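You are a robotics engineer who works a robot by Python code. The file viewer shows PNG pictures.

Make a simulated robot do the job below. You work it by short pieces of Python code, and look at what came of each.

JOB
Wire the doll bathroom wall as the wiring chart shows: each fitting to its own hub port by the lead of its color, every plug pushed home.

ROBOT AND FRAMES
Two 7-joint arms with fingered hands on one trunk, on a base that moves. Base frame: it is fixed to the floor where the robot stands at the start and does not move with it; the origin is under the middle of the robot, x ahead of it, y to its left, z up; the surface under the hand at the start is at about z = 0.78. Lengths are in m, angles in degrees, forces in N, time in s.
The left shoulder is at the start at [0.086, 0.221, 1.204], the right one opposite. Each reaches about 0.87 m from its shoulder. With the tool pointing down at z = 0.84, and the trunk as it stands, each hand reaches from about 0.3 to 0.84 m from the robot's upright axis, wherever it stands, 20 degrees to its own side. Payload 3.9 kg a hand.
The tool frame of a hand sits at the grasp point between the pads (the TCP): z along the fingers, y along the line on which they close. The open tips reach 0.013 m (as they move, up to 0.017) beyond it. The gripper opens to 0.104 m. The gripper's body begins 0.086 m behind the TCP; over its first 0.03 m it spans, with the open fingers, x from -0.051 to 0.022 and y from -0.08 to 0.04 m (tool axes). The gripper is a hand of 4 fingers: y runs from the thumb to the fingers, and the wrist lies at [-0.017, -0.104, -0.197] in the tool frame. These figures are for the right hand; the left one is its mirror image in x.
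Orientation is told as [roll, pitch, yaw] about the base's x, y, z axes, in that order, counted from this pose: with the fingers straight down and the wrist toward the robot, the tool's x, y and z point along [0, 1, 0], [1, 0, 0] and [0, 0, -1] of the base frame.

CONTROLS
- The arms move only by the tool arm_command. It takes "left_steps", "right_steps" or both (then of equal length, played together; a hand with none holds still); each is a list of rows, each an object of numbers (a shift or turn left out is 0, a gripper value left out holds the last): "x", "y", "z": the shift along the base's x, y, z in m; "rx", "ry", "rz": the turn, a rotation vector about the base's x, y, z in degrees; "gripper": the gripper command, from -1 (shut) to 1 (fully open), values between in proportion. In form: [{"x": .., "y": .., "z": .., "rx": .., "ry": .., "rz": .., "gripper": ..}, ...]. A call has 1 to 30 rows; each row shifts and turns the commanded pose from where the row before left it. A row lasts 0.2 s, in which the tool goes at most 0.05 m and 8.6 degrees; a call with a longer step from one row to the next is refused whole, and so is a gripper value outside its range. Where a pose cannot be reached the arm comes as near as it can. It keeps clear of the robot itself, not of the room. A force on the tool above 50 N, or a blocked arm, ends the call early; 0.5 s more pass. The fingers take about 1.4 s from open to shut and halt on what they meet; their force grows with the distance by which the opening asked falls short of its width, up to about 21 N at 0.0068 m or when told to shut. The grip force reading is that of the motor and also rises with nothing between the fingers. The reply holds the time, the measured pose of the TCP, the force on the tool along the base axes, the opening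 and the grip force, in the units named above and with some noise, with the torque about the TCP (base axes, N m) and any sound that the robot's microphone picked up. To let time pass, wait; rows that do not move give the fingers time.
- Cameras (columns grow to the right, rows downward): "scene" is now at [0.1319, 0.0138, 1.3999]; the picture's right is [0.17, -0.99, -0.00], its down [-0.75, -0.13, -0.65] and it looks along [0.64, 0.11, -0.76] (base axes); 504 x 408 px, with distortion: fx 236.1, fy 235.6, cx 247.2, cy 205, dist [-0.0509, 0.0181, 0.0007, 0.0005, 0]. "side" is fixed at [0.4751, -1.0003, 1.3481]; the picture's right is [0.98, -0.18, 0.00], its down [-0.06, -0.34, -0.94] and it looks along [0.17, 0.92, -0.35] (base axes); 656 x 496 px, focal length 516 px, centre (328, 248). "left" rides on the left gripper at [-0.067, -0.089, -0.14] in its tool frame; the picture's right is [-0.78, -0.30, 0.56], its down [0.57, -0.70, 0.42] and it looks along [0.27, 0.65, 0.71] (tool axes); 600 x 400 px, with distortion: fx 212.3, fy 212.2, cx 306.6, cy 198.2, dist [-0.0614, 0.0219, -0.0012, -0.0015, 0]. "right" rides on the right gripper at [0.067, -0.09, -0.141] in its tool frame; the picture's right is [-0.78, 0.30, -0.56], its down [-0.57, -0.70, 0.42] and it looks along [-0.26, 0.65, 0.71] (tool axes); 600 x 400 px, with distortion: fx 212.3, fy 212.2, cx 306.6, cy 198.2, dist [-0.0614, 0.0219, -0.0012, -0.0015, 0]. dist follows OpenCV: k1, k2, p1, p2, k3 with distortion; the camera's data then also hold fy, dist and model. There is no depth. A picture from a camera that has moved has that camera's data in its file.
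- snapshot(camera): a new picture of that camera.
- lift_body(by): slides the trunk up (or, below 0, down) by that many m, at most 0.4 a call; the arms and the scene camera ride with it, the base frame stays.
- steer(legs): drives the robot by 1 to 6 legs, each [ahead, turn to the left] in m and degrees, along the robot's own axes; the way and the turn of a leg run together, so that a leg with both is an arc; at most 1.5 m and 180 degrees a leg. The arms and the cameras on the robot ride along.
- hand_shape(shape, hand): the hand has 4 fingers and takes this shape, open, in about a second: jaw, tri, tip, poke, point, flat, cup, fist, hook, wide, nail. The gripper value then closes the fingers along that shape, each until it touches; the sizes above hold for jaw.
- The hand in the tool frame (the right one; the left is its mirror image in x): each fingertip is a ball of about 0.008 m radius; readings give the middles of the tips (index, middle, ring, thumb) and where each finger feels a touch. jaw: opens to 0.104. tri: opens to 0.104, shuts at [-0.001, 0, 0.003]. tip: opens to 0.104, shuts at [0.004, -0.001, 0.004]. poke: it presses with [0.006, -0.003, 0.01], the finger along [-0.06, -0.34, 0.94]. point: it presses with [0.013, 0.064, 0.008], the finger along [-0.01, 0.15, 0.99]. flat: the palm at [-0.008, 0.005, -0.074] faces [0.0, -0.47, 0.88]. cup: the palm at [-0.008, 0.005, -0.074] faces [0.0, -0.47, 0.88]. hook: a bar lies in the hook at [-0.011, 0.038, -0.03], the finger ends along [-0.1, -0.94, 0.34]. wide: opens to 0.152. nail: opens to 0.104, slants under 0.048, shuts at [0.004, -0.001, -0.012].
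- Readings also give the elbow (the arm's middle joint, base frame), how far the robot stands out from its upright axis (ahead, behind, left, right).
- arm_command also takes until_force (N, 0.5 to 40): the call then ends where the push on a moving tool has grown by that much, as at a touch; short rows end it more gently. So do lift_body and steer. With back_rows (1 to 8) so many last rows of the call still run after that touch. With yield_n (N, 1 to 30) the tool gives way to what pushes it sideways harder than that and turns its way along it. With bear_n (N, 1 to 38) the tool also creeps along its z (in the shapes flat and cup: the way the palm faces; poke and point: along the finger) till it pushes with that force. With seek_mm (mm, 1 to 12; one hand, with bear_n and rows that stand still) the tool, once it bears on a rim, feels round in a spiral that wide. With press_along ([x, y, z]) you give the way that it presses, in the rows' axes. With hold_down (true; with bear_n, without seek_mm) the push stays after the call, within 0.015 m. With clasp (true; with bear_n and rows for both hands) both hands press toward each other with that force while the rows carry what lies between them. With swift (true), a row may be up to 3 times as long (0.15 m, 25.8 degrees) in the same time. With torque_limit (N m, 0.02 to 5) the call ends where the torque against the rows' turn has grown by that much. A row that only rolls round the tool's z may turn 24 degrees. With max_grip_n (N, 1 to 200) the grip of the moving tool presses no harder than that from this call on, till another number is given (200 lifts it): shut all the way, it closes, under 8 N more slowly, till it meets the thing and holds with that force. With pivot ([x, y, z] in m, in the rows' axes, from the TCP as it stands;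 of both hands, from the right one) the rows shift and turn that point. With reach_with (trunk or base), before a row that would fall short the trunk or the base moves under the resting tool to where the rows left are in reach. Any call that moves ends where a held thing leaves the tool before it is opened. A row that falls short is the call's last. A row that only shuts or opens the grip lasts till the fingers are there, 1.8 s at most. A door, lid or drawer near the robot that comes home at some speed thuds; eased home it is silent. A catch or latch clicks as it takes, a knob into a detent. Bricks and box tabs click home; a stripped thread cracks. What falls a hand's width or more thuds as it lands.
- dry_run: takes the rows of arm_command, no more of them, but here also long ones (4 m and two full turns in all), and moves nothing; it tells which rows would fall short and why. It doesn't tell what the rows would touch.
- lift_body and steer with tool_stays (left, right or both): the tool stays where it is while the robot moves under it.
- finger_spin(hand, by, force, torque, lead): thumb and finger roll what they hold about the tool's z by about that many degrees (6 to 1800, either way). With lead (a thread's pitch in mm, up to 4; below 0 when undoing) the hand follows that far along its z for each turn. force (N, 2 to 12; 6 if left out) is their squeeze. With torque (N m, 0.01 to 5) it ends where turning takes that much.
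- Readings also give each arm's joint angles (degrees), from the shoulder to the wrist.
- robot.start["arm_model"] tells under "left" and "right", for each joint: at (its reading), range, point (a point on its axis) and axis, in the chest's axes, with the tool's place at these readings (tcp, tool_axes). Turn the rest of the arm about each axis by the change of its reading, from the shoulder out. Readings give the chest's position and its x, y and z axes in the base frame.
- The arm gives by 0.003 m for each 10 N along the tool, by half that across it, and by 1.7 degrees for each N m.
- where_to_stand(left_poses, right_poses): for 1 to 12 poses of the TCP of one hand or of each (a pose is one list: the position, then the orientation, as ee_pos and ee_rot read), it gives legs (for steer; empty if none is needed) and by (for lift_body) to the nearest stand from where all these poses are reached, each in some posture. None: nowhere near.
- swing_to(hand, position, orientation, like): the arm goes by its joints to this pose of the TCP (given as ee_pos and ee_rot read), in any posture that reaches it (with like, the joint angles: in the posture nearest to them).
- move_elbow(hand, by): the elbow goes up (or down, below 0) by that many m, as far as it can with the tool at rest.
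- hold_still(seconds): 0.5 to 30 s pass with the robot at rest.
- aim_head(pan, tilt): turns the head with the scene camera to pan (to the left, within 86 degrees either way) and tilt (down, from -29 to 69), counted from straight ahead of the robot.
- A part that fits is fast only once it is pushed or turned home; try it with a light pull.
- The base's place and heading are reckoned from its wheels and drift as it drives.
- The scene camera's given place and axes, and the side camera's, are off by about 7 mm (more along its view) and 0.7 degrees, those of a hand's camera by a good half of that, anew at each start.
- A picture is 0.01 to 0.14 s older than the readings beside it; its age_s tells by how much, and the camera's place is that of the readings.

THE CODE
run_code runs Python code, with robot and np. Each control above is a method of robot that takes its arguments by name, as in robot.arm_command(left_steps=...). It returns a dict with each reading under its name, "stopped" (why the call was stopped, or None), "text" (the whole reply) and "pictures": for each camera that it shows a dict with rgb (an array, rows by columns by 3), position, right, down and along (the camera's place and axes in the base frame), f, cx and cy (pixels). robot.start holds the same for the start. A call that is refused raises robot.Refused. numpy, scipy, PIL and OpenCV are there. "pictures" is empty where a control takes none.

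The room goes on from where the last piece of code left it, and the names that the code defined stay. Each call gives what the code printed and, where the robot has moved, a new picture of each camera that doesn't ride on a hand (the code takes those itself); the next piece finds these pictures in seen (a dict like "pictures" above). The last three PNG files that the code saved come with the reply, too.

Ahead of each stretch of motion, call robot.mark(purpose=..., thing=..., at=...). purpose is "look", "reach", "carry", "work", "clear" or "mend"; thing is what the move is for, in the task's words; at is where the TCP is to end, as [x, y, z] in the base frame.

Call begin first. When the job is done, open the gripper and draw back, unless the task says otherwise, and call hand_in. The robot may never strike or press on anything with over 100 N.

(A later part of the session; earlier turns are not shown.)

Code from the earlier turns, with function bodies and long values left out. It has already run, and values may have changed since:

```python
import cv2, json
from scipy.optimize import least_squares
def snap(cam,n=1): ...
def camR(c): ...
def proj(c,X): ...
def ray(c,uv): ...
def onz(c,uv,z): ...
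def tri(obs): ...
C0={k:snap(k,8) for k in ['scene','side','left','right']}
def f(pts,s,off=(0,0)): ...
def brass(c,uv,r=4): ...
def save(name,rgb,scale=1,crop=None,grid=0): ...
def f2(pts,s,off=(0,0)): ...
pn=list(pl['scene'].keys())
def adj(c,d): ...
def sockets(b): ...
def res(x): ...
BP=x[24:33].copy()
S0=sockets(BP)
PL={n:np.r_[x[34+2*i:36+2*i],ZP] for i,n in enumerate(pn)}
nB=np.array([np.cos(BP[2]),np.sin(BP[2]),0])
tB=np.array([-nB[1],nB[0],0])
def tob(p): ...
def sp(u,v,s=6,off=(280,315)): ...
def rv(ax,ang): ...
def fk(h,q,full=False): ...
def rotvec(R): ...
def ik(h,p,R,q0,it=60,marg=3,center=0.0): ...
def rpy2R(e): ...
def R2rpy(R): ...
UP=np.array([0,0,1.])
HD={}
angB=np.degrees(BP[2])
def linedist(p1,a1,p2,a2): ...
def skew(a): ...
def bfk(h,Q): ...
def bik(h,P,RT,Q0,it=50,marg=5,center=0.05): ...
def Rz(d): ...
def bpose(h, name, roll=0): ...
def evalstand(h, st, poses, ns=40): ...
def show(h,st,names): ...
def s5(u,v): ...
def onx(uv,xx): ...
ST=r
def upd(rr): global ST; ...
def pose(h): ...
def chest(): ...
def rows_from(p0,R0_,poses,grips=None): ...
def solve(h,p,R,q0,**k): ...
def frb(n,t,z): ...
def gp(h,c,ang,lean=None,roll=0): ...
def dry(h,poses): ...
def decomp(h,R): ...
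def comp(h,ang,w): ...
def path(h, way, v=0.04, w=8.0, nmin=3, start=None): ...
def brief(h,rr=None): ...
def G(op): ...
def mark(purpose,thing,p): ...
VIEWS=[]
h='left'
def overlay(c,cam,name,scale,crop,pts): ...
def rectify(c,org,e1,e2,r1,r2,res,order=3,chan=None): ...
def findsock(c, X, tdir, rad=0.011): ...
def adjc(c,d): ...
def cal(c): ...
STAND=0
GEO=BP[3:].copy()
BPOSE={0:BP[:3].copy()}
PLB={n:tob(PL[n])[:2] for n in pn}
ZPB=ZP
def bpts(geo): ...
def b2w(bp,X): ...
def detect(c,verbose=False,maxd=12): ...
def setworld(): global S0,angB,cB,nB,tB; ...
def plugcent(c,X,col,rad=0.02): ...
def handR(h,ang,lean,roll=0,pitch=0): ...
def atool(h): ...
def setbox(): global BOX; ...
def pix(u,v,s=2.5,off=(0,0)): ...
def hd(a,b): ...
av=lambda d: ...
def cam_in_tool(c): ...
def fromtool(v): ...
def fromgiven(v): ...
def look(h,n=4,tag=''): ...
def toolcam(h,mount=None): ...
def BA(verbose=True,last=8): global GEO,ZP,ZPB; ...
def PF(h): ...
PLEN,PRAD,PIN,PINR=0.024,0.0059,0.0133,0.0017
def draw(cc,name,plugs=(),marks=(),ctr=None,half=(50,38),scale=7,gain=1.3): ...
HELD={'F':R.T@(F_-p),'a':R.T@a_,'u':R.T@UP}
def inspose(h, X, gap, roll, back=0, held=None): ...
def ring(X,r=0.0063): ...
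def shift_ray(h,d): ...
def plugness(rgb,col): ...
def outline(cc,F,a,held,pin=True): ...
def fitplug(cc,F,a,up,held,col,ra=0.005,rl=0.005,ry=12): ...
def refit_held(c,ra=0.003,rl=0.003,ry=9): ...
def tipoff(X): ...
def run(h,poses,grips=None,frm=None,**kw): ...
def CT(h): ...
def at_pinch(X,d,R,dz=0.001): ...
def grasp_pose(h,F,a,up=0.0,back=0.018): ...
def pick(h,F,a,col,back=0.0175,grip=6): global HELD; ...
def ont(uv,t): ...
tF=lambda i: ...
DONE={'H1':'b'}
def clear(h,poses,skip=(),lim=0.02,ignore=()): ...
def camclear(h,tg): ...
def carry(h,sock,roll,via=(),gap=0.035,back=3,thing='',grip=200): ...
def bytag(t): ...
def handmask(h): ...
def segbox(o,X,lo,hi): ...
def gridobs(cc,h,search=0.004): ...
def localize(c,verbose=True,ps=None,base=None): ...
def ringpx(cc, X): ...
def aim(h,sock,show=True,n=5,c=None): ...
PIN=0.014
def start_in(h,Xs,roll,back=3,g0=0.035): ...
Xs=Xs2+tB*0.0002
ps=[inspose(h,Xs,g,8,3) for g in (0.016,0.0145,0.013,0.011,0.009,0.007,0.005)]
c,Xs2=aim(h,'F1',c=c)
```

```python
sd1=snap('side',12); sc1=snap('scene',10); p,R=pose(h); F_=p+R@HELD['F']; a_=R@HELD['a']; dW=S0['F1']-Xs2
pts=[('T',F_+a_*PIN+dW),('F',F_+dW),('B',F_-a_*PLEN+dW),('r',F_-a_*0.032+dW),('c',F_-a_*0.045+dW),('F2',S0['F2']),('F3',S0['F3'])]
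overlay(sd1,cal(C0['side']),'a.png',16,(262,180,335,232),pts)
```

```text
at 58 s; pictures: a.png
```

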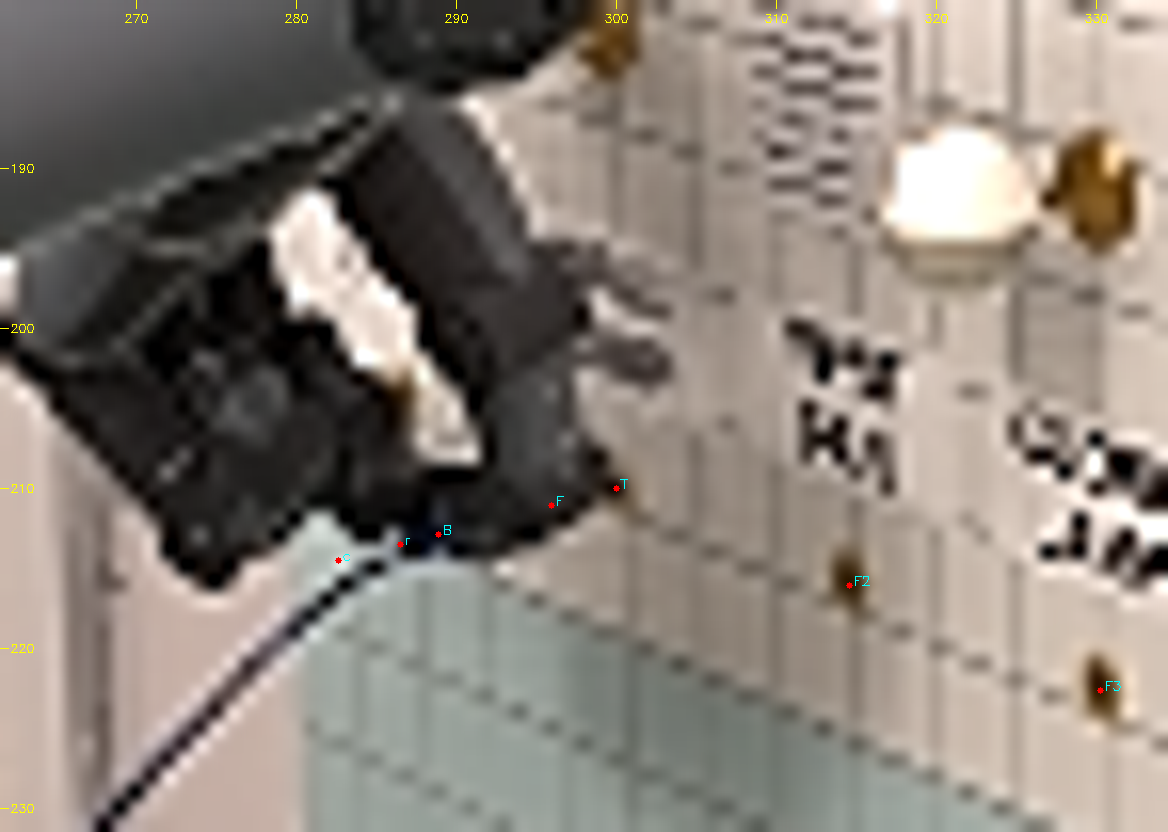

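```python
def pitch_held(h,dtip,dang):
    # move the held model along the hand camera's rays: tip by dtip (m, + = away from the camera), axis tilted by dang (deg, + = pin up)
    o=toolcam(h)['position']; T=HELD['F']+HELD['a']*PIN; B=HELD['F']-HELD['a']*PLEN
    rT=(T-o)/np.linalg.norm(T-o); rB=(B-o)/np.linalg.norm(B-o)
    T2=T+rT*dtip; B2=B+rB*(dtip+(PIN+PLEN)*np.radians(dang)/0.9); a=(T2-B2)/np.linalg.norm(T2-B2)
    HELD['a']=a; HELD['F']=T2-a*PIN; u=HELD['u']-a*(HELD['u']@a); HELD['u']=u/np.linalg.norm(u)
Xs=Xs2; pitch_held(h,-0.0026,0)
ps=[inspose(h,Xs,g,8,3) for g in (0.0165,0.015,0.013,0.011,0.009,0.007,0.005)]
run(h,ps,until_force=3.5); print(tipoff(Xs))
c=look(h,tag='F1 touch3'); c,Xs2=aim(h,'F1',c=c)
```

```text
t 59.6 stop stopped in row 6 (left hand): the force on the tool changed by as much as was asked; the commanded pose now lies on the row's line, as far along as the tool got | pinch(b) [-0.0294  0.2292  0.9289] F(b) [-0.8 -0.8  0.1] open 0.0045 grip 15.7 q [37, 12, 10, 73, -24, -107, 127]
    > left_touch: [[-0.006, 0.003, -0.011], -, -, [-0.0027, -0.0064, -0.0103]]
    > left joints allow a turn about the tool's z of: [160.0, -70.0]
    > stopped in row 6 (left hand): the force on the tool changed by as much as was asked; the commanded pose now lies on the row's line, as far along as the tool got
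[ 2.03 -2.15 -0.15]
held fit 0.24 [0.05 0.08 0.07] F [-0.0182 -0.0084 -0.0041] a [-0.882 -0.263  0.39 ] tip px [342.4 230.9]
loc [] lines 36 inl 35 shift(b) [1.3  1.79 0.08] rot [-0.11 -0.06  0.04] res 
tip - socket [ 2.79  0.45 -0.46] axis [-0.7  2.7] ring off (np.float64(1.35), np.float64(-1.71))
at 60 s; pictures: scene, side, b.png
```

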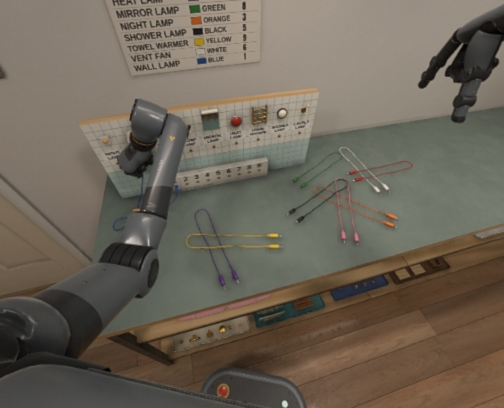

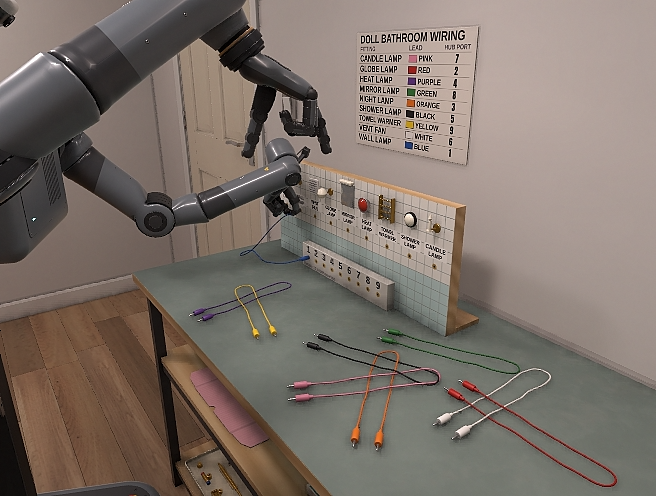

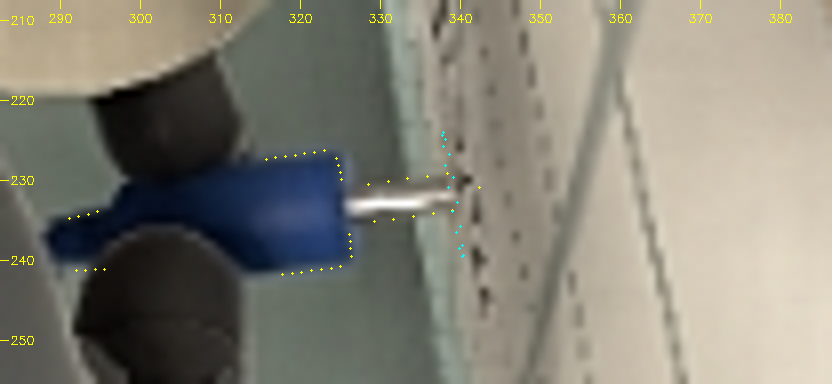

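```python
p,R=pose(h)
ps=[(p+nB*d,R) for d in np.arange(0.003,0.0191,0.002)]
print(clear(h,[(p+nB*0.0115,R)]))
run(h,ps,until_force=15); print(tipoff(Xs2),ST['left_fingertips'],ST['left_wrist_torque'])
c=look(h,tag='F1 push'); save('a.png',c['rgb'],1.5); draw(cal(c),'b.png',[],[ring(Xs2)],ctr=(320,232),half=(45,25),scale=8,gain=1.8);
```

```text
{'board': (6, 'tIP'), 'walllamp': (4, 'palm2')}
t 61.8 stop stopped in row 8 (left hand): the force on the tool changed by as much as was asked; the commanded pose now lies on the row's line, as far along as the tool got | pinch(b) [-0.0213  0.2295  0.9308] F(b) [-5.4  0.9  0.4] open 0.004 grip 21.2 q [39, 12, 10, 70, -24, -106, 128]
    > left_touch: [[-0.0063, 0.0031, -0.0094], -, -, [0.0, -0.0057, -0.0107]]
    > left joints allow a turn about the tool's z of: [150.0, -60.0]
    > stopped in row 8 (left hand): the force on the tool changed by as much as was asked; the commanded pose now lies on the row's line, as far along as the tool got
[10.89  0.94  1.33] [[-0.008, 0.0077, -0.0121], [0.0105, -0.0028, -0.0574], [0.0297, -0.0046, -0.065], [0.0012, -0.0118, -0.0141]] [0.01, 0.0, 0.05]
at 62 s; pictures: scene, side, a.png, b.png
```

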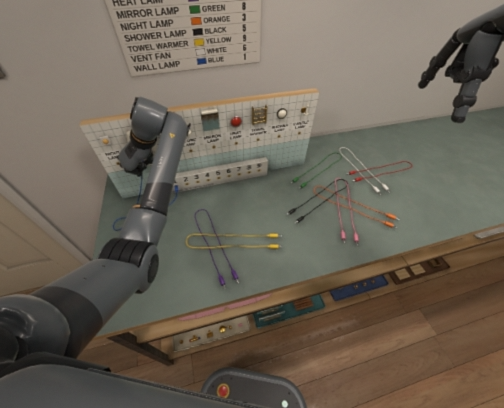

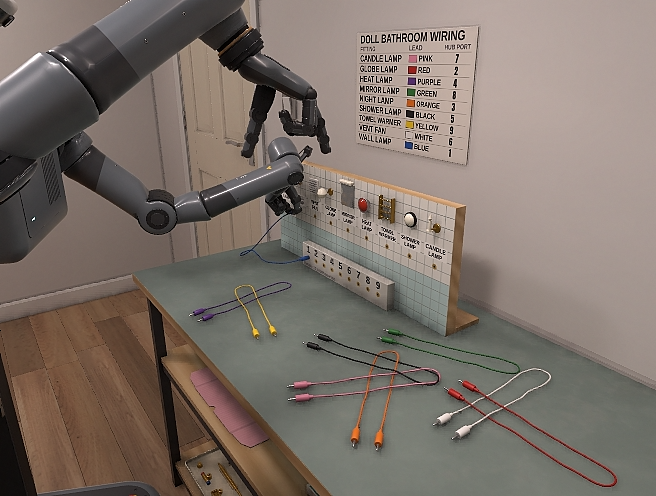

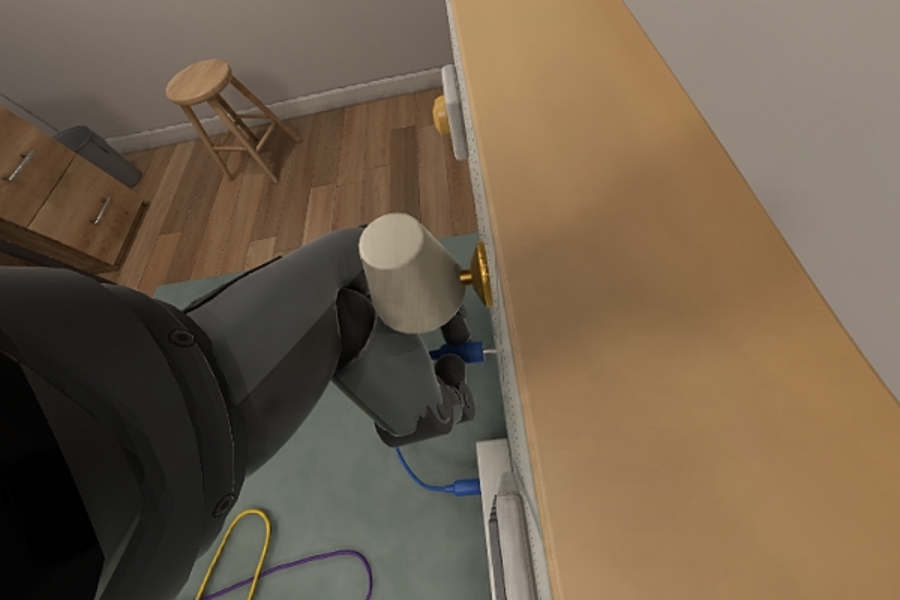

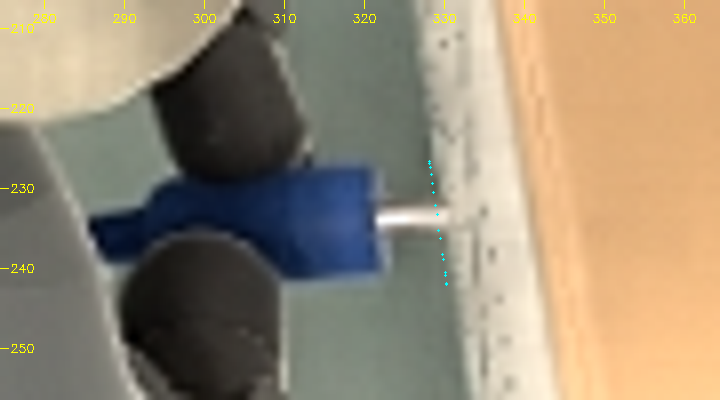

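```python
def regrip(h,X,gap,d=0.0327):
    p,R=pose(h); t1=at_pinch(X,gap+d,R); p1=p-nB*0.002
    run(h,[(p1,R),(p1,R)]+[(p1+(t1[0]-p1)*s,R) for s in (0.45,0.85,1,1)],[None,G(0.017),None,None,None,-1],max_grip_n=200)
regrip(h,Xs2,0.0075)
c=look(h,tag='F1 behind'); i1=draw(cal(c),None,[],[ring(Xs2)],ctr=(325,232),half=(40,25),scale=8,gain=1.8)
for i in range(8):
    rr=upd(robot.arm_command(left_steps=[dict(x=float(nB[0]*0.002),y=float(nB[1]*0.002))])); F=np.array(rr['left_ft_force']); print(i,round(F@nB,1),round(tob(pose(h)[0]+pose(h)[1]@CT(h))[0],4),rr.get('heard'))
    if rr.get('heard') or F@nB<-20: break
brief(h)
c=look(h,tag='F1 home'); i2=draw(cal(c),None,[],[ring(Xs2)],ctr=(325,232),half=(40,25),scale=8,gain=1.8); save('b.png',np.hstack([i1,i2]))
```

```text
t 65.1 stop None | pinch(b) [-0.041   0.2276  0.9288] F(b) [-2.4  0.5  0.1] open 0.0003 grip 16.2 q [36, 10, 10, 76, -25, -108, 127]
    > left_touch: [[-0.0088, -0.0005, -0.0087], -, -, [-0.0043, -0.0051, -0.0127]]
    > left joints allow a turn about the tool's z of: [160.0, -70.0]
0 -7.1 -0.0392 None
1 -8.9 -0.039 None
2 -11.8 -0.0394 None
3 -14.8 -0.0377 None
4 -11.0 -0.0341 snap
t 68.6 stop None | pinch(b) [-0.0341  0.2294  0.929 ] F(b) [-11.    4.2   0.2] open 0.0003 grip 21.2 q [37, 11, 10, 74, -25, -107, 127]
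    > left_touch: [[-0.0083, -0.0039, -0.0087], -, -, -]
    > left joints allow a turn about the tool's z of: [160.0, -70.0]
    > heard: snap
at 69 s; pictures: scene, side, b.png
```

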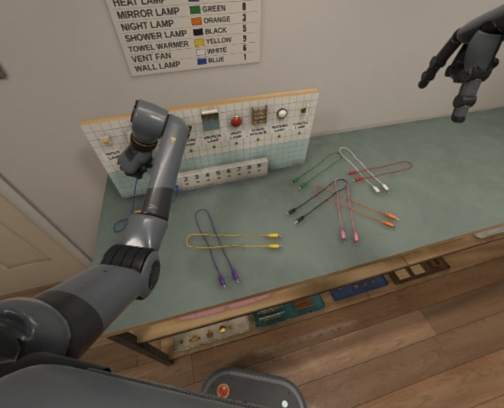

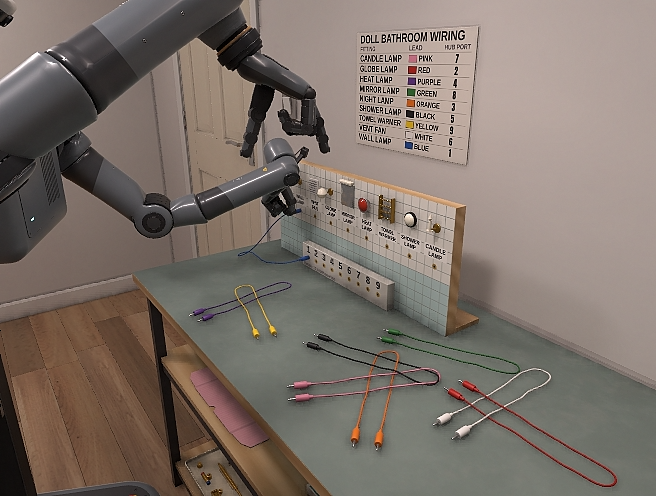

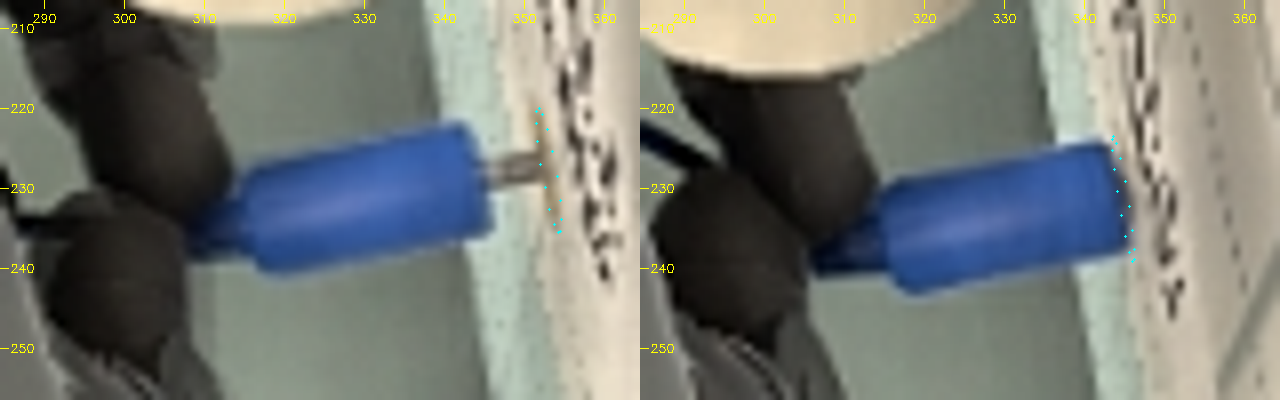

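```python
DONE['F1']='b'
p,R=pose(h)
mark('clear','blue plug in the wall lamp socket',p-nB*0.08+UP*0.03)
run(h,[(p-nB*0.005,R),(p-nB*0.007,R)],[G(0.021),None])
HN={'left':dict(F=np.array([-0.018,-0.008,-0.003]),a=np.array([-0.875,-0.288,0.39]))}
HN['left']['a']/=np.linalg.norm(HN['left']['a']); u=np.array([-0.374,-0.114,-0.92]); u-=HN['left']['a']*(u@HN['left']['a']); HN['left']['u']=u/np.linalg.norm(u)
HN['right']={k:v*[-1,1,1] for k,v in HN['left'].items()}
Mb_=lambda: np.array([nB,tB,UP])
def bpose(h,name,roll=0):
    if name in S0: p_,R_=inspose(h,S0[name],0.006,roll,2,HN[h])
    else: p_,R_=gp(h,PL[name],HD[name[0]])
    return tob(p_),Mb_()@R_
LH=['oA','uA','kA','wA','pA','yA',('H2',-22),('H3',-22),('H4',-22),('H5',-22),('H6',-22),('H7',-22),('H9',-22),('F0',15),('F2',15),('F3',5),('F5',15),('F6',15),('F7',15)]
show('left',(-0.72,-0.17,-40,1.15),LH)
RH=['rA','gA','kA','pA','wA','yA','oA',('F3',5),('F3',35),('F4',25),('H2',23),('H5',23),('H6',23),('H7',23),('H8',23),('H9',23),('F2',30),('F6',15),('F7',15),('F8',15)]
show('right',(-0.72,-0.17,45,1.15),RH)
```

```text
t 69.7 stop None | pinch(b) [-0.0357  0.2254  0.9285] F(b) [0.3 1.1 0.6] open 0.0249 grip 0.1 q [36, 10, 10, 75, -25, -108, 127]
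    > left joints allow a turn about the tool's z of: [160.0, -70.0]
left (-0.72, -0.17, -40, 1.15)
   oA             63   50  -82  108 -142   54  -74  m= 21  |   22   35  -58  116    9  -69   88  m= 27 
   uA            -55    8   42  119 -100   90  118  m= 10  |  -20  128  -60  124 -136  -35 -133  m= 18 
   kA             52   75  -83   82  -54   74   91  m= 40  |   46   76  -67  101  118  -75  -66  m= 39 
   wA             83   40 -121   66  -11   21  143  m= 25  |   52   39  -61   80   76  -46   20  m= 62 
   pA             68   75 -107  109  -49   26  137  m= 34  |    3   46  -26  125   69  -74   -7  m= 18 
   yA            -58   38   19  138 -144   46 -124  m=  5  |  -56  134  -20  138  -36  -48 -162  m=  5 
   ('H2', -22)    53   95  -93   90 -124   88   -5  m= 26  |   39  -12   82   88  -92  -57  106  m= 10 
   ('H3', -22)    61   91 -100   90 -122   90   -3  m= 24  |   54   93 -102  108   54  -93 -164  m=  7 
   ('H4', -22)    69   85 -108   88 -118   92    0  m= 22  |   63   88 -109  108   58  -95 -162  m=  9 
   ('H5', -22)    71   80 -107   86 -116   95    0  m= 19  |   68   83 -112  106   63  -97 -160  m= 11 
   ('H6', -22)    74   74 -110   83 -112   96    1  m= 18  |   72   77 -113  104   67  -99 -158  m= 13 
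   ('H7', -22)    78   68 -113   79 -108   97    3  m= 17  |   76   71 -115  101   72  -99 -156  m= 15 
   ('H9', -22)    80   56 -115   69 -101   99    2  m= 15  |   81   58 -117   92   81 -100 -156  m= 14 
   ('F0', 15)     56   38  107   91  118   80 -142  m= 29  |   63   42  104   70  -72  -73   56  m= 41 
   ('F2', 15)     66   13  101  111  113   80 -135  m= 32  |   63   15   92   91  -69  -82   65  m= 32 
   ('F3', 5)      66  116  -89   96 -102   77  -25  m= 30  |   53    0   76   97  -70  -85   79  m= 22 
   ('F5', 15)     67  102  -81   96  -97   82  -12  m= 32  |   63  -13   75   96  -74  -90   93  m=  9 
   ('F6', 15)     78   91  -89   91  -96   86   -6  m= 28  |   57  -16   61   91  -70  -98  105  m=  6 
   ('F7', 15)     90   77 -101   83  -91   85   -1  m= 29  |   87   80  -98  105   85  -87 -161  m= 10 
right (-0.72, -0.17, 45, 1.15)
   rA              3  120  -89  107  101   28   58  m= 26  |  -30   20   56  105   52  -69   14  m= 35 
   gA            -27  120  -28  113  132    9   18  m= 26  |  -26   30   29  114   50  -65   21  m= 29 
   kA            -55   54   23  124 -127   38 -129  m= 10  |  -40  129  -32  126  -49  -30 -154  m= 17 
   pA            -53    0   45  122 -104   85  130  m= 12  |  146   93  123  117 -116  -38 -141  m= 23 
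   wA            -19  108  -77   74   21   70   47  m= 38  |  -45   51   44   80  101  -97  -71  m= 17 
   yA             51   81  -86   99  -57   67   95  m= 44  |   19   74  -40  118  104  -81  -58  m= 25 
   oA              3  123  -99  109   -7   50   28  m= 23  |   45  128 -115  116  146  -53 -116  m= 17 
   ('F3', 5)      91   42 -105   41  -85   97   -5  m= 17  |   74  -11   65   41  -83 -102  147  m= 11 
   ('F3', 35)     81   66  -86   69  -87   75    3  m= 39  |   81   68  -86   92   87  -75 -154  m= 17 
   ('F4', 25)     86   73  -96   76  -87   80    2  m= 34  |   80   75  -88   99   86  -83 -156  m= 15 
   ('H2', 23)     72   43  -81   48 -100   81    3  m= 33  |   75   46  -91   72   82  -78 -153  m= 18 
   ('H5', 23)     73   65  -92   74  -94   73    8  m= 41  |   71   68  -92   97   78  -74 -150  m= 21 
   ('H6', 23)     73   72  -95   80  -94   71    8  m= 43  |   68   74  -91  103   76  -73 -150  m= 21 
   ('H7', 23)     74   78  -98   85  -94   68    7  m= 46  |   68   81  -93  107   75  -71 -151  m= 20 
   ('H8', 23)     65   85  -89   90  -97   69    5  m= 45  |   66   87  -94  112   73  -69 -152  m= 19 
   ('H9', 23)     63   90  -90   93  -97   66    3  m= 48  |   62   93  -93  115   72  -66 -155  m= 16 
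   ('F2', 30)     88   46  -96   45  -80   79    0  m= 30  |   85   48  -87   70   89  -82 -158  m= 13 
   ('F6', 15)     82   93  -95   91  -94   85   -3  m= 29  |   76   95  -90  114   82  -87 -163  m=  8 
   ('F7', 15)     73  105  -88   97  -95   82   -9  m= 32  |   84  -11  102   97  -91  -74   93  m= 11 
   ('F8', 15)     64  116  -85   99  -94   75  -17  m= 30  |   86   -2  108   99  -91  -68   81  m= 20
at 70 s; pictures: scene, side
```

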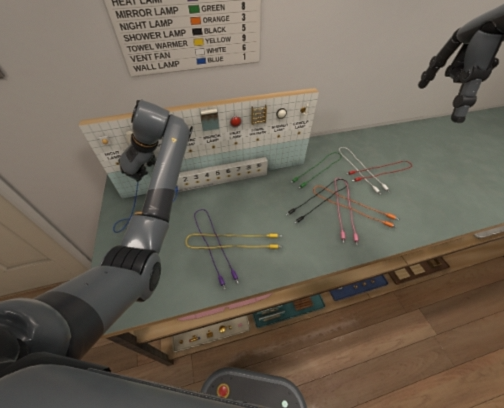

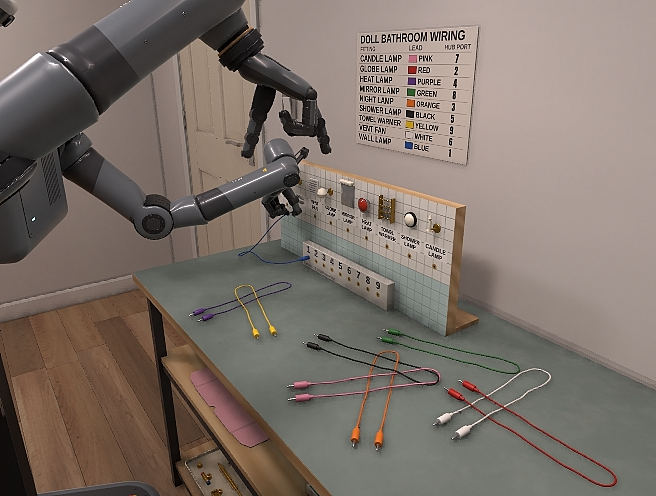

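```python
p,R=pose('left'); h='left'
park=gp(h,np.array([0.43,0.30,1.06]),-25)
ps=path(h,[(p-nB*0.03+UP*0.015,R),park]); print(len(ps),clear(h,ps),dry(h,ps)[:40])
mark('clear','blue plug in the wall lamp socket',park[0])
run(h,ps)
print(ST['left_elbow'],ST['stands out'])
o=tob(np.array([*ST['robot x, y, heading'][:2],0])); d=np.array([-0.72,-0.17])-o[:2]; hd1=np.degrees(np.arctan2(d[1],d[0])); print(o,hd1,np.linalg.norm(d))
legs=[[0,float(hd1+angB)],[float(np.linalg.norm(d)),0],[0,float(45-hd1)]]; print(legs)
```

```text
10 {} left hand would fall short: row 5, 6, 7,
t 72.5 stop None | pinch(b) [-0.2287  0.2088  1.0372] F(b) [-0.5 -0.3 -0.6] open 0.0231 grip 0.1 q [18, 79, -20, 144, 52, -115, 160]
    > left hand out of reach, approached as far as the arm can: row 8 (row 8: joint 4, 6 at its end (1 is at the shoulder); short by 0.023 m and 8.0 degrees)
    > left joints allow a turn about the tool's z of: [0.0, -10.0]
[0.1483, 0.5015, 1.1481] [0.625, 0.235, 0.571, 0.537]
[-0.78160857  0.1055853   0.        ] -77.3984237785333 0.2823878068162695
[[0, -52.70066059475785], [0.2823878068162695, 0], [0, 122.3984237785333]]
at 72 s; pictures: scene, side
```

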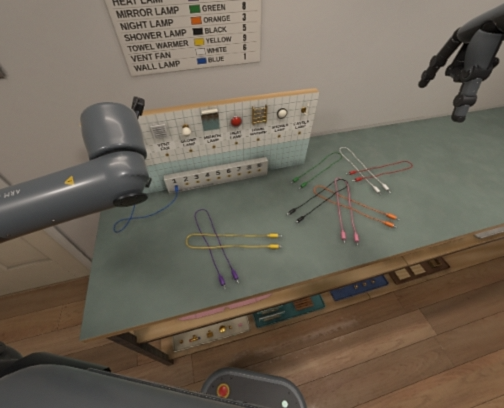

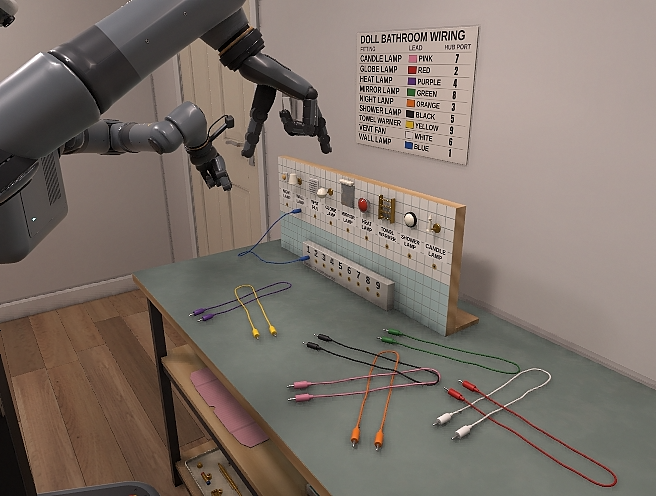

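```python
sc_before=snap('scene',4)
mark('reach','red lead',PL['rA'])
rr=upd(robot.steer(legs=legs)); print(rr['stopped'],rr['robot x, y, heading'],rr['t']); brief('left')
rr=upd(robot.aim_head(pan=-52,tilt=47)); print(rr['head pan, tilt'],rr['chest position'])
sc=snap('scene',6); sc['hand']='scene'
a=save(None,sc['rgb'],2.5); cc=cal(sc)
for n,X in list(S0.items())+list(PL.items()):
    u,v=proj(cc,X)[0]; cv2.circle(a,(int((u+.5)*2.5),int((v+.5)*2.5)),2,(0,255,255),-1)
save('a.png',a)
```

```text
stopped in leg 3: the robot was blocked (the scanner: something stands in the base's way); the commanded pose is now the measured one [0.1772, -0.2204, -30.9] 82.2
t 82.2 stop stopped in leg 3: the robot was blocked (the scanner: something stands in the base's way); the commanded pose is now the measured one | pinch(b) [-0.1905 -0.3682  1.0376] F(b) [-0.1  0.   0.3] open 0.0231 grip 0.1 q [19, 79, -20, 144, 53, -116, 160]
    > stops so far: 1
    > stopped in leg 3: the robot was blocked (the scanner: something stands in the base's way); the commanded pose is now the measured one
[-52.0, 47.0] [0.1744, -0.2244, 1.1963]
Traceback (most recent call last):
  File "code64", line 9, in <module>
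    u,v=proj(cc,X)[0]; cv2.circle(a,(int((u+.5)*2.5),int((v+.5)*2.5)),2,(0,255,255),-1)
                       ~~~~~~~~~~^^^^^^^^^^^^^^^^^^^^^^^^^^^^^^^^^^^^^^^^^^^^^^^^^^^^^^
cv2.error: OpenCV(4.12.0) :-1: error: (-5:Bad argument) in function 'circle'
> Overload resolution failed:
>  - Can't parse 'center'. Sequence item with index 0 has a wrong type
>  - Can't parse 'center'. Sequence item with index 0 has a wrong type
at 84 s; pictures: scene, side
```

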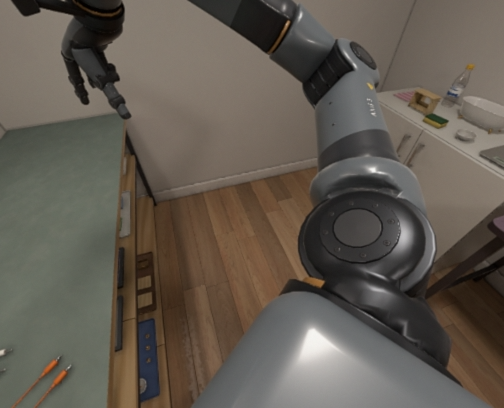

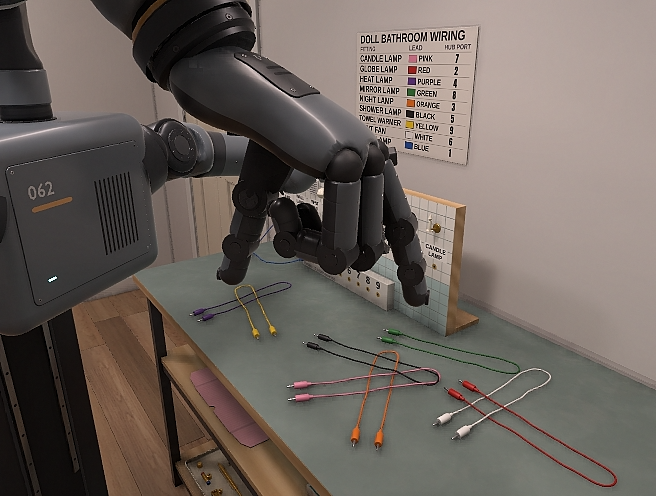

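```python
print('robot',tob(np.array([0.1772,-0.2204,0])))
print('leg foot',tob(onz(cal(C0['side']),(177,485),0)),tob(onz(cal(C0['side']),(182,484),0)))
for nm,uv in [('chair',(427,297)),('cabinet',(432,283)),('far leg',(156,203))]: print(nm,tob(onz(cc,uv,0)).round(3))
def ont2(c_,uv,t):
    o=tob(c_['position']); d=Mb_()@ray(c_,uv); return o+d*(t-o[1])/d[1]
print('low shelf corner',tob(tri([(cal(C0['side']),(176,463)),(cal(C0['scene']),(484/3-.5,1062/3-.5))])))
for z in (0.1,0.2): print('low shelf edge',z,tob(onz(cc,(160,390),z)).round(3))
```

```text
robot [-0.71379641 -0.16962364  0.        ]
leg foot [-0.41263038  0.3919391   0.        ] [-0.39734399  0.38632929  0.        ]
chair [-1.902 -0.468  0.   ]
cabinet [-2.003 -0.527 -0.   ]
far leg [-0.408 -1.795  0.   ]
low shelf corner [-0.38187542  0.4349277   0.05269711]
low shelf edge 0.1 [-0.371 -0.504  0.1  ]
low shelf edge 0.2 [-0.398 -0.487  0.2  ]
at 84 s; pictures: none, as the robot has not moved
```

```python
show('right',(-0.742,-0.129,50,1.197),['rA',('H2',23),('F3',5),('F3',40)])
mark('mend','red lead',PL['rA'])
rr=upd(robot.steer(legs=[[-0.05,0],[0,105.6]])); print(rr['stopped'],rr['robot x, y, heading'],rr['t'],tob(np.array([*rr['robot x, y, heading'][:2],0])))
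def scene_overlay(name='a.png',scale=2.5,n=6,crop=None):
    sc=snap('scene',n); sc['hand']='scene'; sc['stand']=STAND; sc['tag']='scene%d'%STAND; cc=cal(sc)
    a=save(None,sc['rgb']*1.15,scale,crop,20 if crop else 50); x0,y0=crop[:2] if crop else (0,0)
    for n_,X in S0.items():
        u,v=proj(cc,X)[0]
        if abs(u)<2000 and abs(v)<2000: cv2.circle(a,(int((u-x0+.5)*scale),int((v-y0+.5)*scale)),1,(0,255,255),-1)
    save(name,a); return sc
sc=scene_overlay()
```

```text
right (-0.742, -0.129, 50, 1.197)
   rA              0  106  -98   88   95   39   71  m= 40  |  -23   21   69   86   52  -70   -1  m= 42 
   ('H2', 23)     64   54  -82   54  -99   74    3  m= 39  |   66   57  -90   78   78  -72 -153  m= 18 
   ('F3', 5)      83   56 -101   52  -91   92   -3  m= 22  |   63   -8   62   52  -78  -98  140  m= 14 
   ('F3', 40)     72   80  -88   77  -83   62    0  m= 52  |   60   82  -73   99   81  -67 -157  m= 14 
None [0.129, -0.1967, 74.5] 89.4 [-0.74768469 -0.12795213  0.        ]
at 89 s; pictures: scene, side, a.png
```

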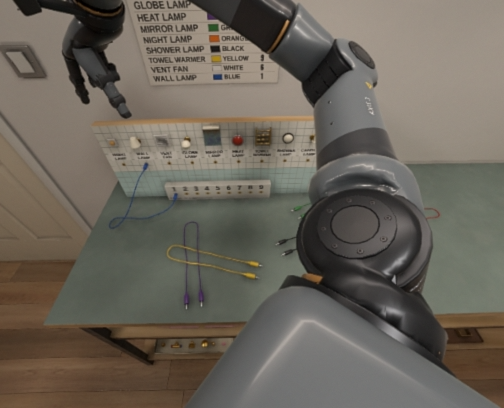

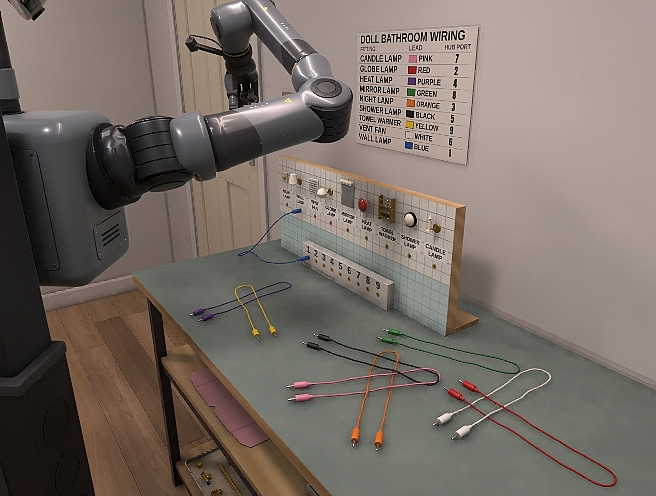

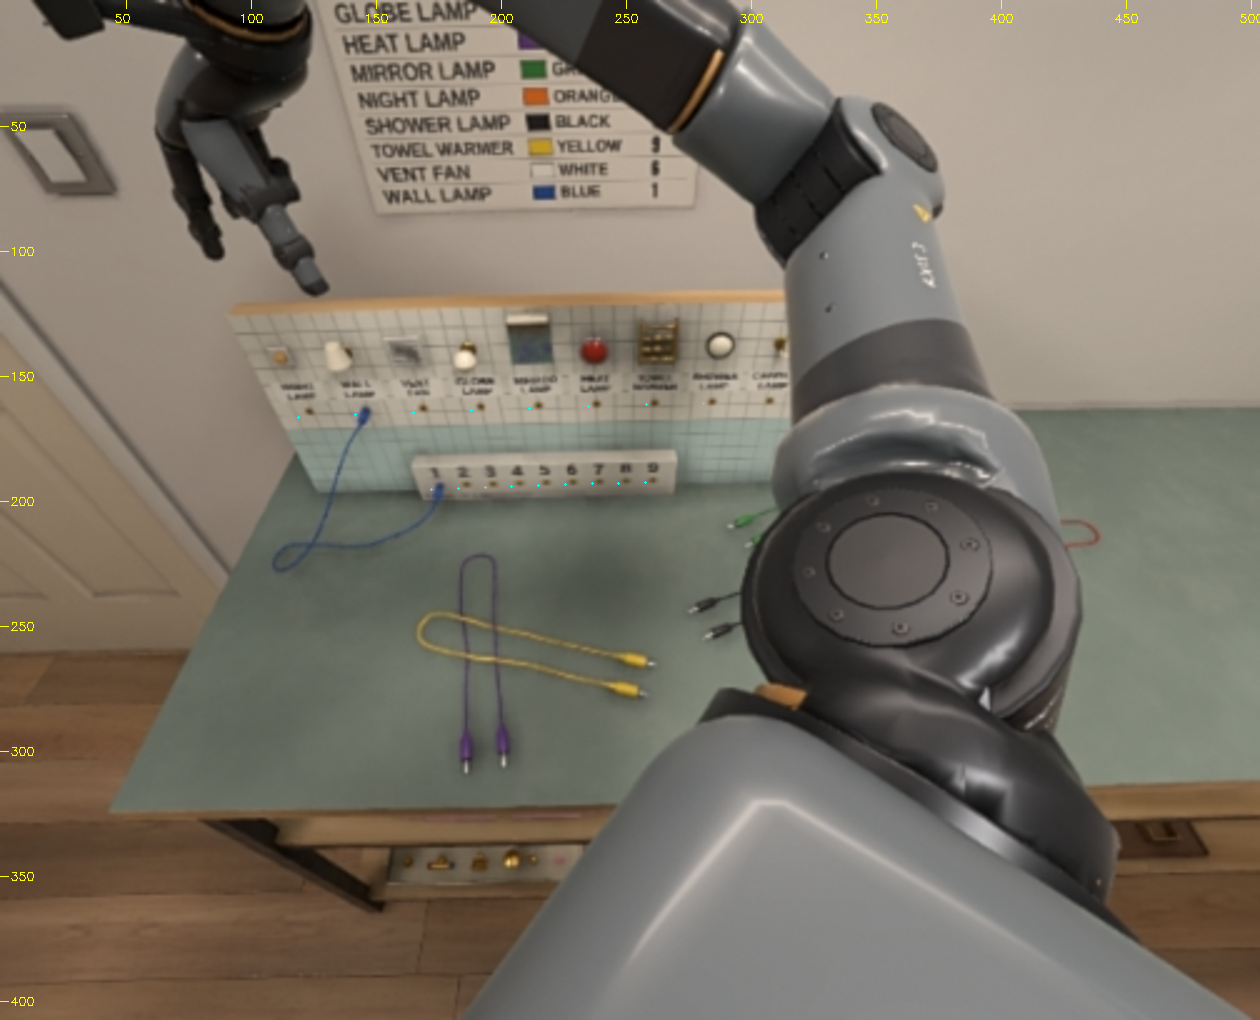

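```python
def newstand(sc,guess,extra=None):
    # guess: two or more rough socket pixels in the scene picture
    global STAND
    STAND+=1; BPOSE[STAND]=BPOSE[STAND-1].copy(); sc['stand']=STAND; SB=bpts(GEO); cc=cal(sc)
    for n_ in pn: SB[n_]=np.r_[PLB[n_],ZPB]
    def fit(ob):
        o=least_squares(lambda b:np.concatenate([proj(cc,b2w(b,SB[n_]))[0]-uv for n_,uv in ob.items()]),BPOSE[STAND],loss='soft_l1',f_scale=0.3); BPOSE[STAND]=o.x; setworld(); return np.abs(o.fun).max()
    g={k:np.array(v) for k,v in guess.items()}; g.update(extra or {}); fit(g)
    ob={}
    for n_,X in S0.items():
        if n_ in DONE: continue
        uv=proj(cc,X)[0]
        if not(6<uv[0]<498 and 6<uv[1]<402): continue
        p_=sc['rgb'][int(round(uv[1])),int(round(uv[0]))]
        if p_[0]-p_[2]<25: continue
        u2=np.array(brass(sc,uv,2 if n_[0]=='H' else 3))
        if np.linalg.norm(u2-uv)<1.2: ob[n_]=u2
    ob.update(extra or {}); print('stand',STAND,list(ob),'res',fit(ob).round(2),'moved',(BPOSE[STAND]-BPOSE[STAND-1]).round(4))
    sc['obs']={k:(v,0.3 if k in S0 else 0.5) for k,v in ob.items()}; VIEWS.append(sc)
newstand(sc,dict(F0=pix(309,411),F8=pix(769,400),H9=pix(653,481)),dict(uA=pix(503,741),uB=pix(466,747),yA=pix(636,659),yB=pix(625,689),kA=pix(705,604),gA=pix(744,520)))
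c=look('right',tag='R stand1'); detect(c,True)
a=save(None,c['rgb'],2); 
for n_,X in S0.items():
    u,v=proj(cal(c),X)[0]
    if abs(u)<2000 and abs(v)<2000: cv2.circle(a,(int((u+.5)*2),int((v+.5)*2)),1,(0,255,255),-1)
save('a.png',a)
```

```text
stand 1 ['F0', 'H2', 'F2', 'H3', 'F3', 'H4', 'F4', 'H5', 'F5', 'H6', 'F6', 'H7', 'F7', 'H8', 'F8', 'H9', 'uA', 'uB', 'yA', 'yB', 'kA', 'gA'] res 0.72 moved [ 0.0105 -0.0076 -0.0158]
F4 [-0.09  0.16] 5.59 5.89 True
F5 [-0.07  0.15] 5.43 6.13 True
at 89 s; pictures: a.png
```

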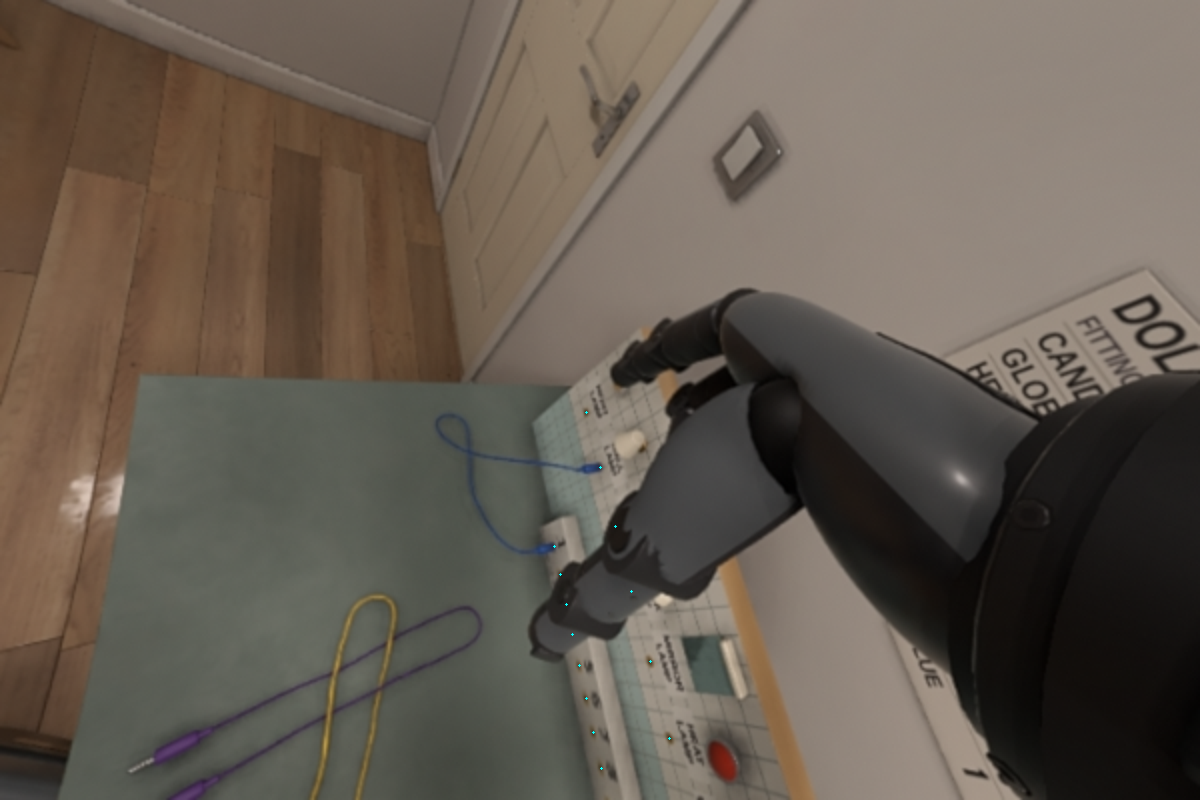

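```python
h='right'
HDB={k:v-np.degrees(BP[2]) for k,v in HD.items()}   # lead headings in the board frame
def jpath(h,q1,n=11):
    q0=np.array(ST[h+'_joint angles']); o,Rc=chest(); ps=[]
    for s in np.linspace(0,1,n):
        p,R,Ps,As=fk(h,q0+(q1-q0)*s,True); ps.append((Rc@p+o,Rc@R)); print(round(s,2),'tcp',tob(Rc@p+o).round(2),'wr',tob(Rc@Ps[5]+o).round(2),'el',tob(Rc@Ps[3]+o).round(2))
    print(clear(h,ps,lim=0.08))
tg=gp(h,frb(-0.16,-0.47,0.90),HDB['r']+angB)
q1,e=solve(h,*tg,[0,106,-98,88,95,39,71]); print(q1.round(),e); jpath(h,q1)
print(dry(h,[gp(h,frb(-0.25,-0.15,1.08),HDB['r']+angB+20),tg]))
```

```text
[-13. 131. -92. 115.  96.  45.  70.] 3.8471047817455433e-16
0.0 tcp [-0.21  0.15  1.22] wr [-0.27  0.06  1.42] el [-0.24 -0.24  1.26]
0.1 tcp [-0.26  0.14  1.15] wr [-0.23  0.05  1.36] el [-0.25 -0.27  1.25]
0.2 tcp [-0.3   0.12  1.12] wr [-0.2   0.03  1.3 ] el [-0.25 -0.3   1.25]
0.3 tcp [-0.3   0.11  1.09] wr [-0.17  0.    1.24] el [-0.27 -0.33  1.25]
0.4 tcp [-0.28  0.09  1.07] wr [-0.14 -0.04  1.17] el [-0.28 -0.35  1.25]
0.5 tcp [-0.24  0.06  1.02] wr [-0.12 -0.1   1.11] el [-0.29 -0.36  1.26]
0.6 tcp [-0.19  0.    0.97] wr [-0.11 -0.18  1.06] el [-0.31 -0.38  1.28]
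0.7 tcp [-0.16 -0.08  0.91] wr [-0.12 -0.27  1.03] el [-0.32 -0.38  1.3 ]
0.8 tcp [-0.14 -0.2   0.88] wr [-0.15 -0.37  1.01] el [-0.33 -0.38  1.32]
0.9 tcp [-0.14 -0.33  0.86] wr [-0.2  -0.46  1.03] el [-0.34 -0.37  1.34]
1.0 tcp [-0.16 -0.47  0.89] wr [-0.26 -0.54  1.07] el [-0.34 -0.35  1.36]
{'board': (68, 'wrist'), 'heat': (57, 'cam2'), 'towel': (53, 'wrist'), 'shower': (68, 'wrist'), 'candle': (53, 'wrist')}
right hand would fall short: row 2 (row 2: joint 1, 7 at its end (1 is at the shoulder); short by 0.063 m and 3.0 degrees; another posture of the arm reaches the last pose; with reach_with the robot looks for a place from which the rows are in reach)
right fingertips at the last pose, as now bent (base frame): [[0.863, -0.246, 0.882], [0.816, -0.296, 0.926], [0.816, -0.317, 0.927], [0.751, -0.281, 0.893]]
at 89 s; pictures: scene, side
```

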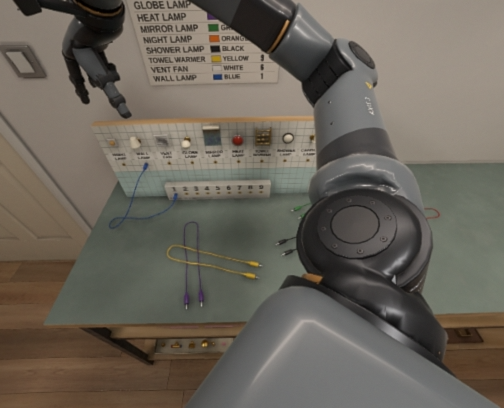

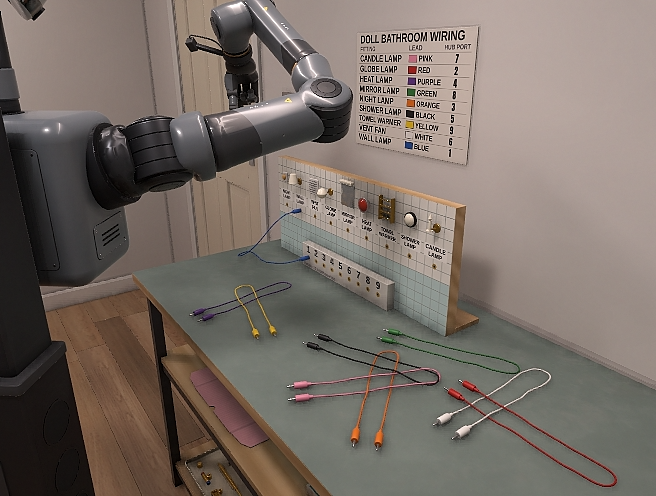

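```python
tg=gp(h,frb(-0.17,-0.49,0.92),HDB['r']+angB)
q1,e=solve(h,*tg,[0,106,-98,88,95,39,71],center=0.1); print(q1.round(),e)
mark('reach','red lead, first plug',gp(h,PL['rA'],HDB['r']+angB)[0])
rr=upd(robot.swing_to(hand='right',position=tg[0].tolist(),orientation=R2rpy(tg[1]).tolist(),like=q1.tolist())); brief(h); print((pose(h)[0]-tg[0]).round(4))
c=look(h,tag='R above red'); detect(c,True); save('a.png',c['rgb'],2.5,grid=50)
```

```text
[-16. 132. -94. 114.  93.  50.  74.] 3.476814676972642e-16
t 94.0 stop None | pinch(b) [-0.1706 -0.4917  0.9215] F(b) [ 0.1 -1.2 -0.8] open 0.0981 grip 0.0 q [-15, 133, -95, 114, 93, 49, 73]
    > stops so far: 1
[ 0.0002 -0.0018  0.0015]
H7 [-1.51  0.46] 5.61 5.95 True
F7 [-1.22 -0.33] 6.14 6.59 True
H8 [-1.4  0.4] 5.59 5.99 True
F8 [-0.64 -0.27] 6.17 6.46 True
H9 [-1.06  0.45] 5.48 5.87 True
at 94 s; pictures: scene, side, a.png
```

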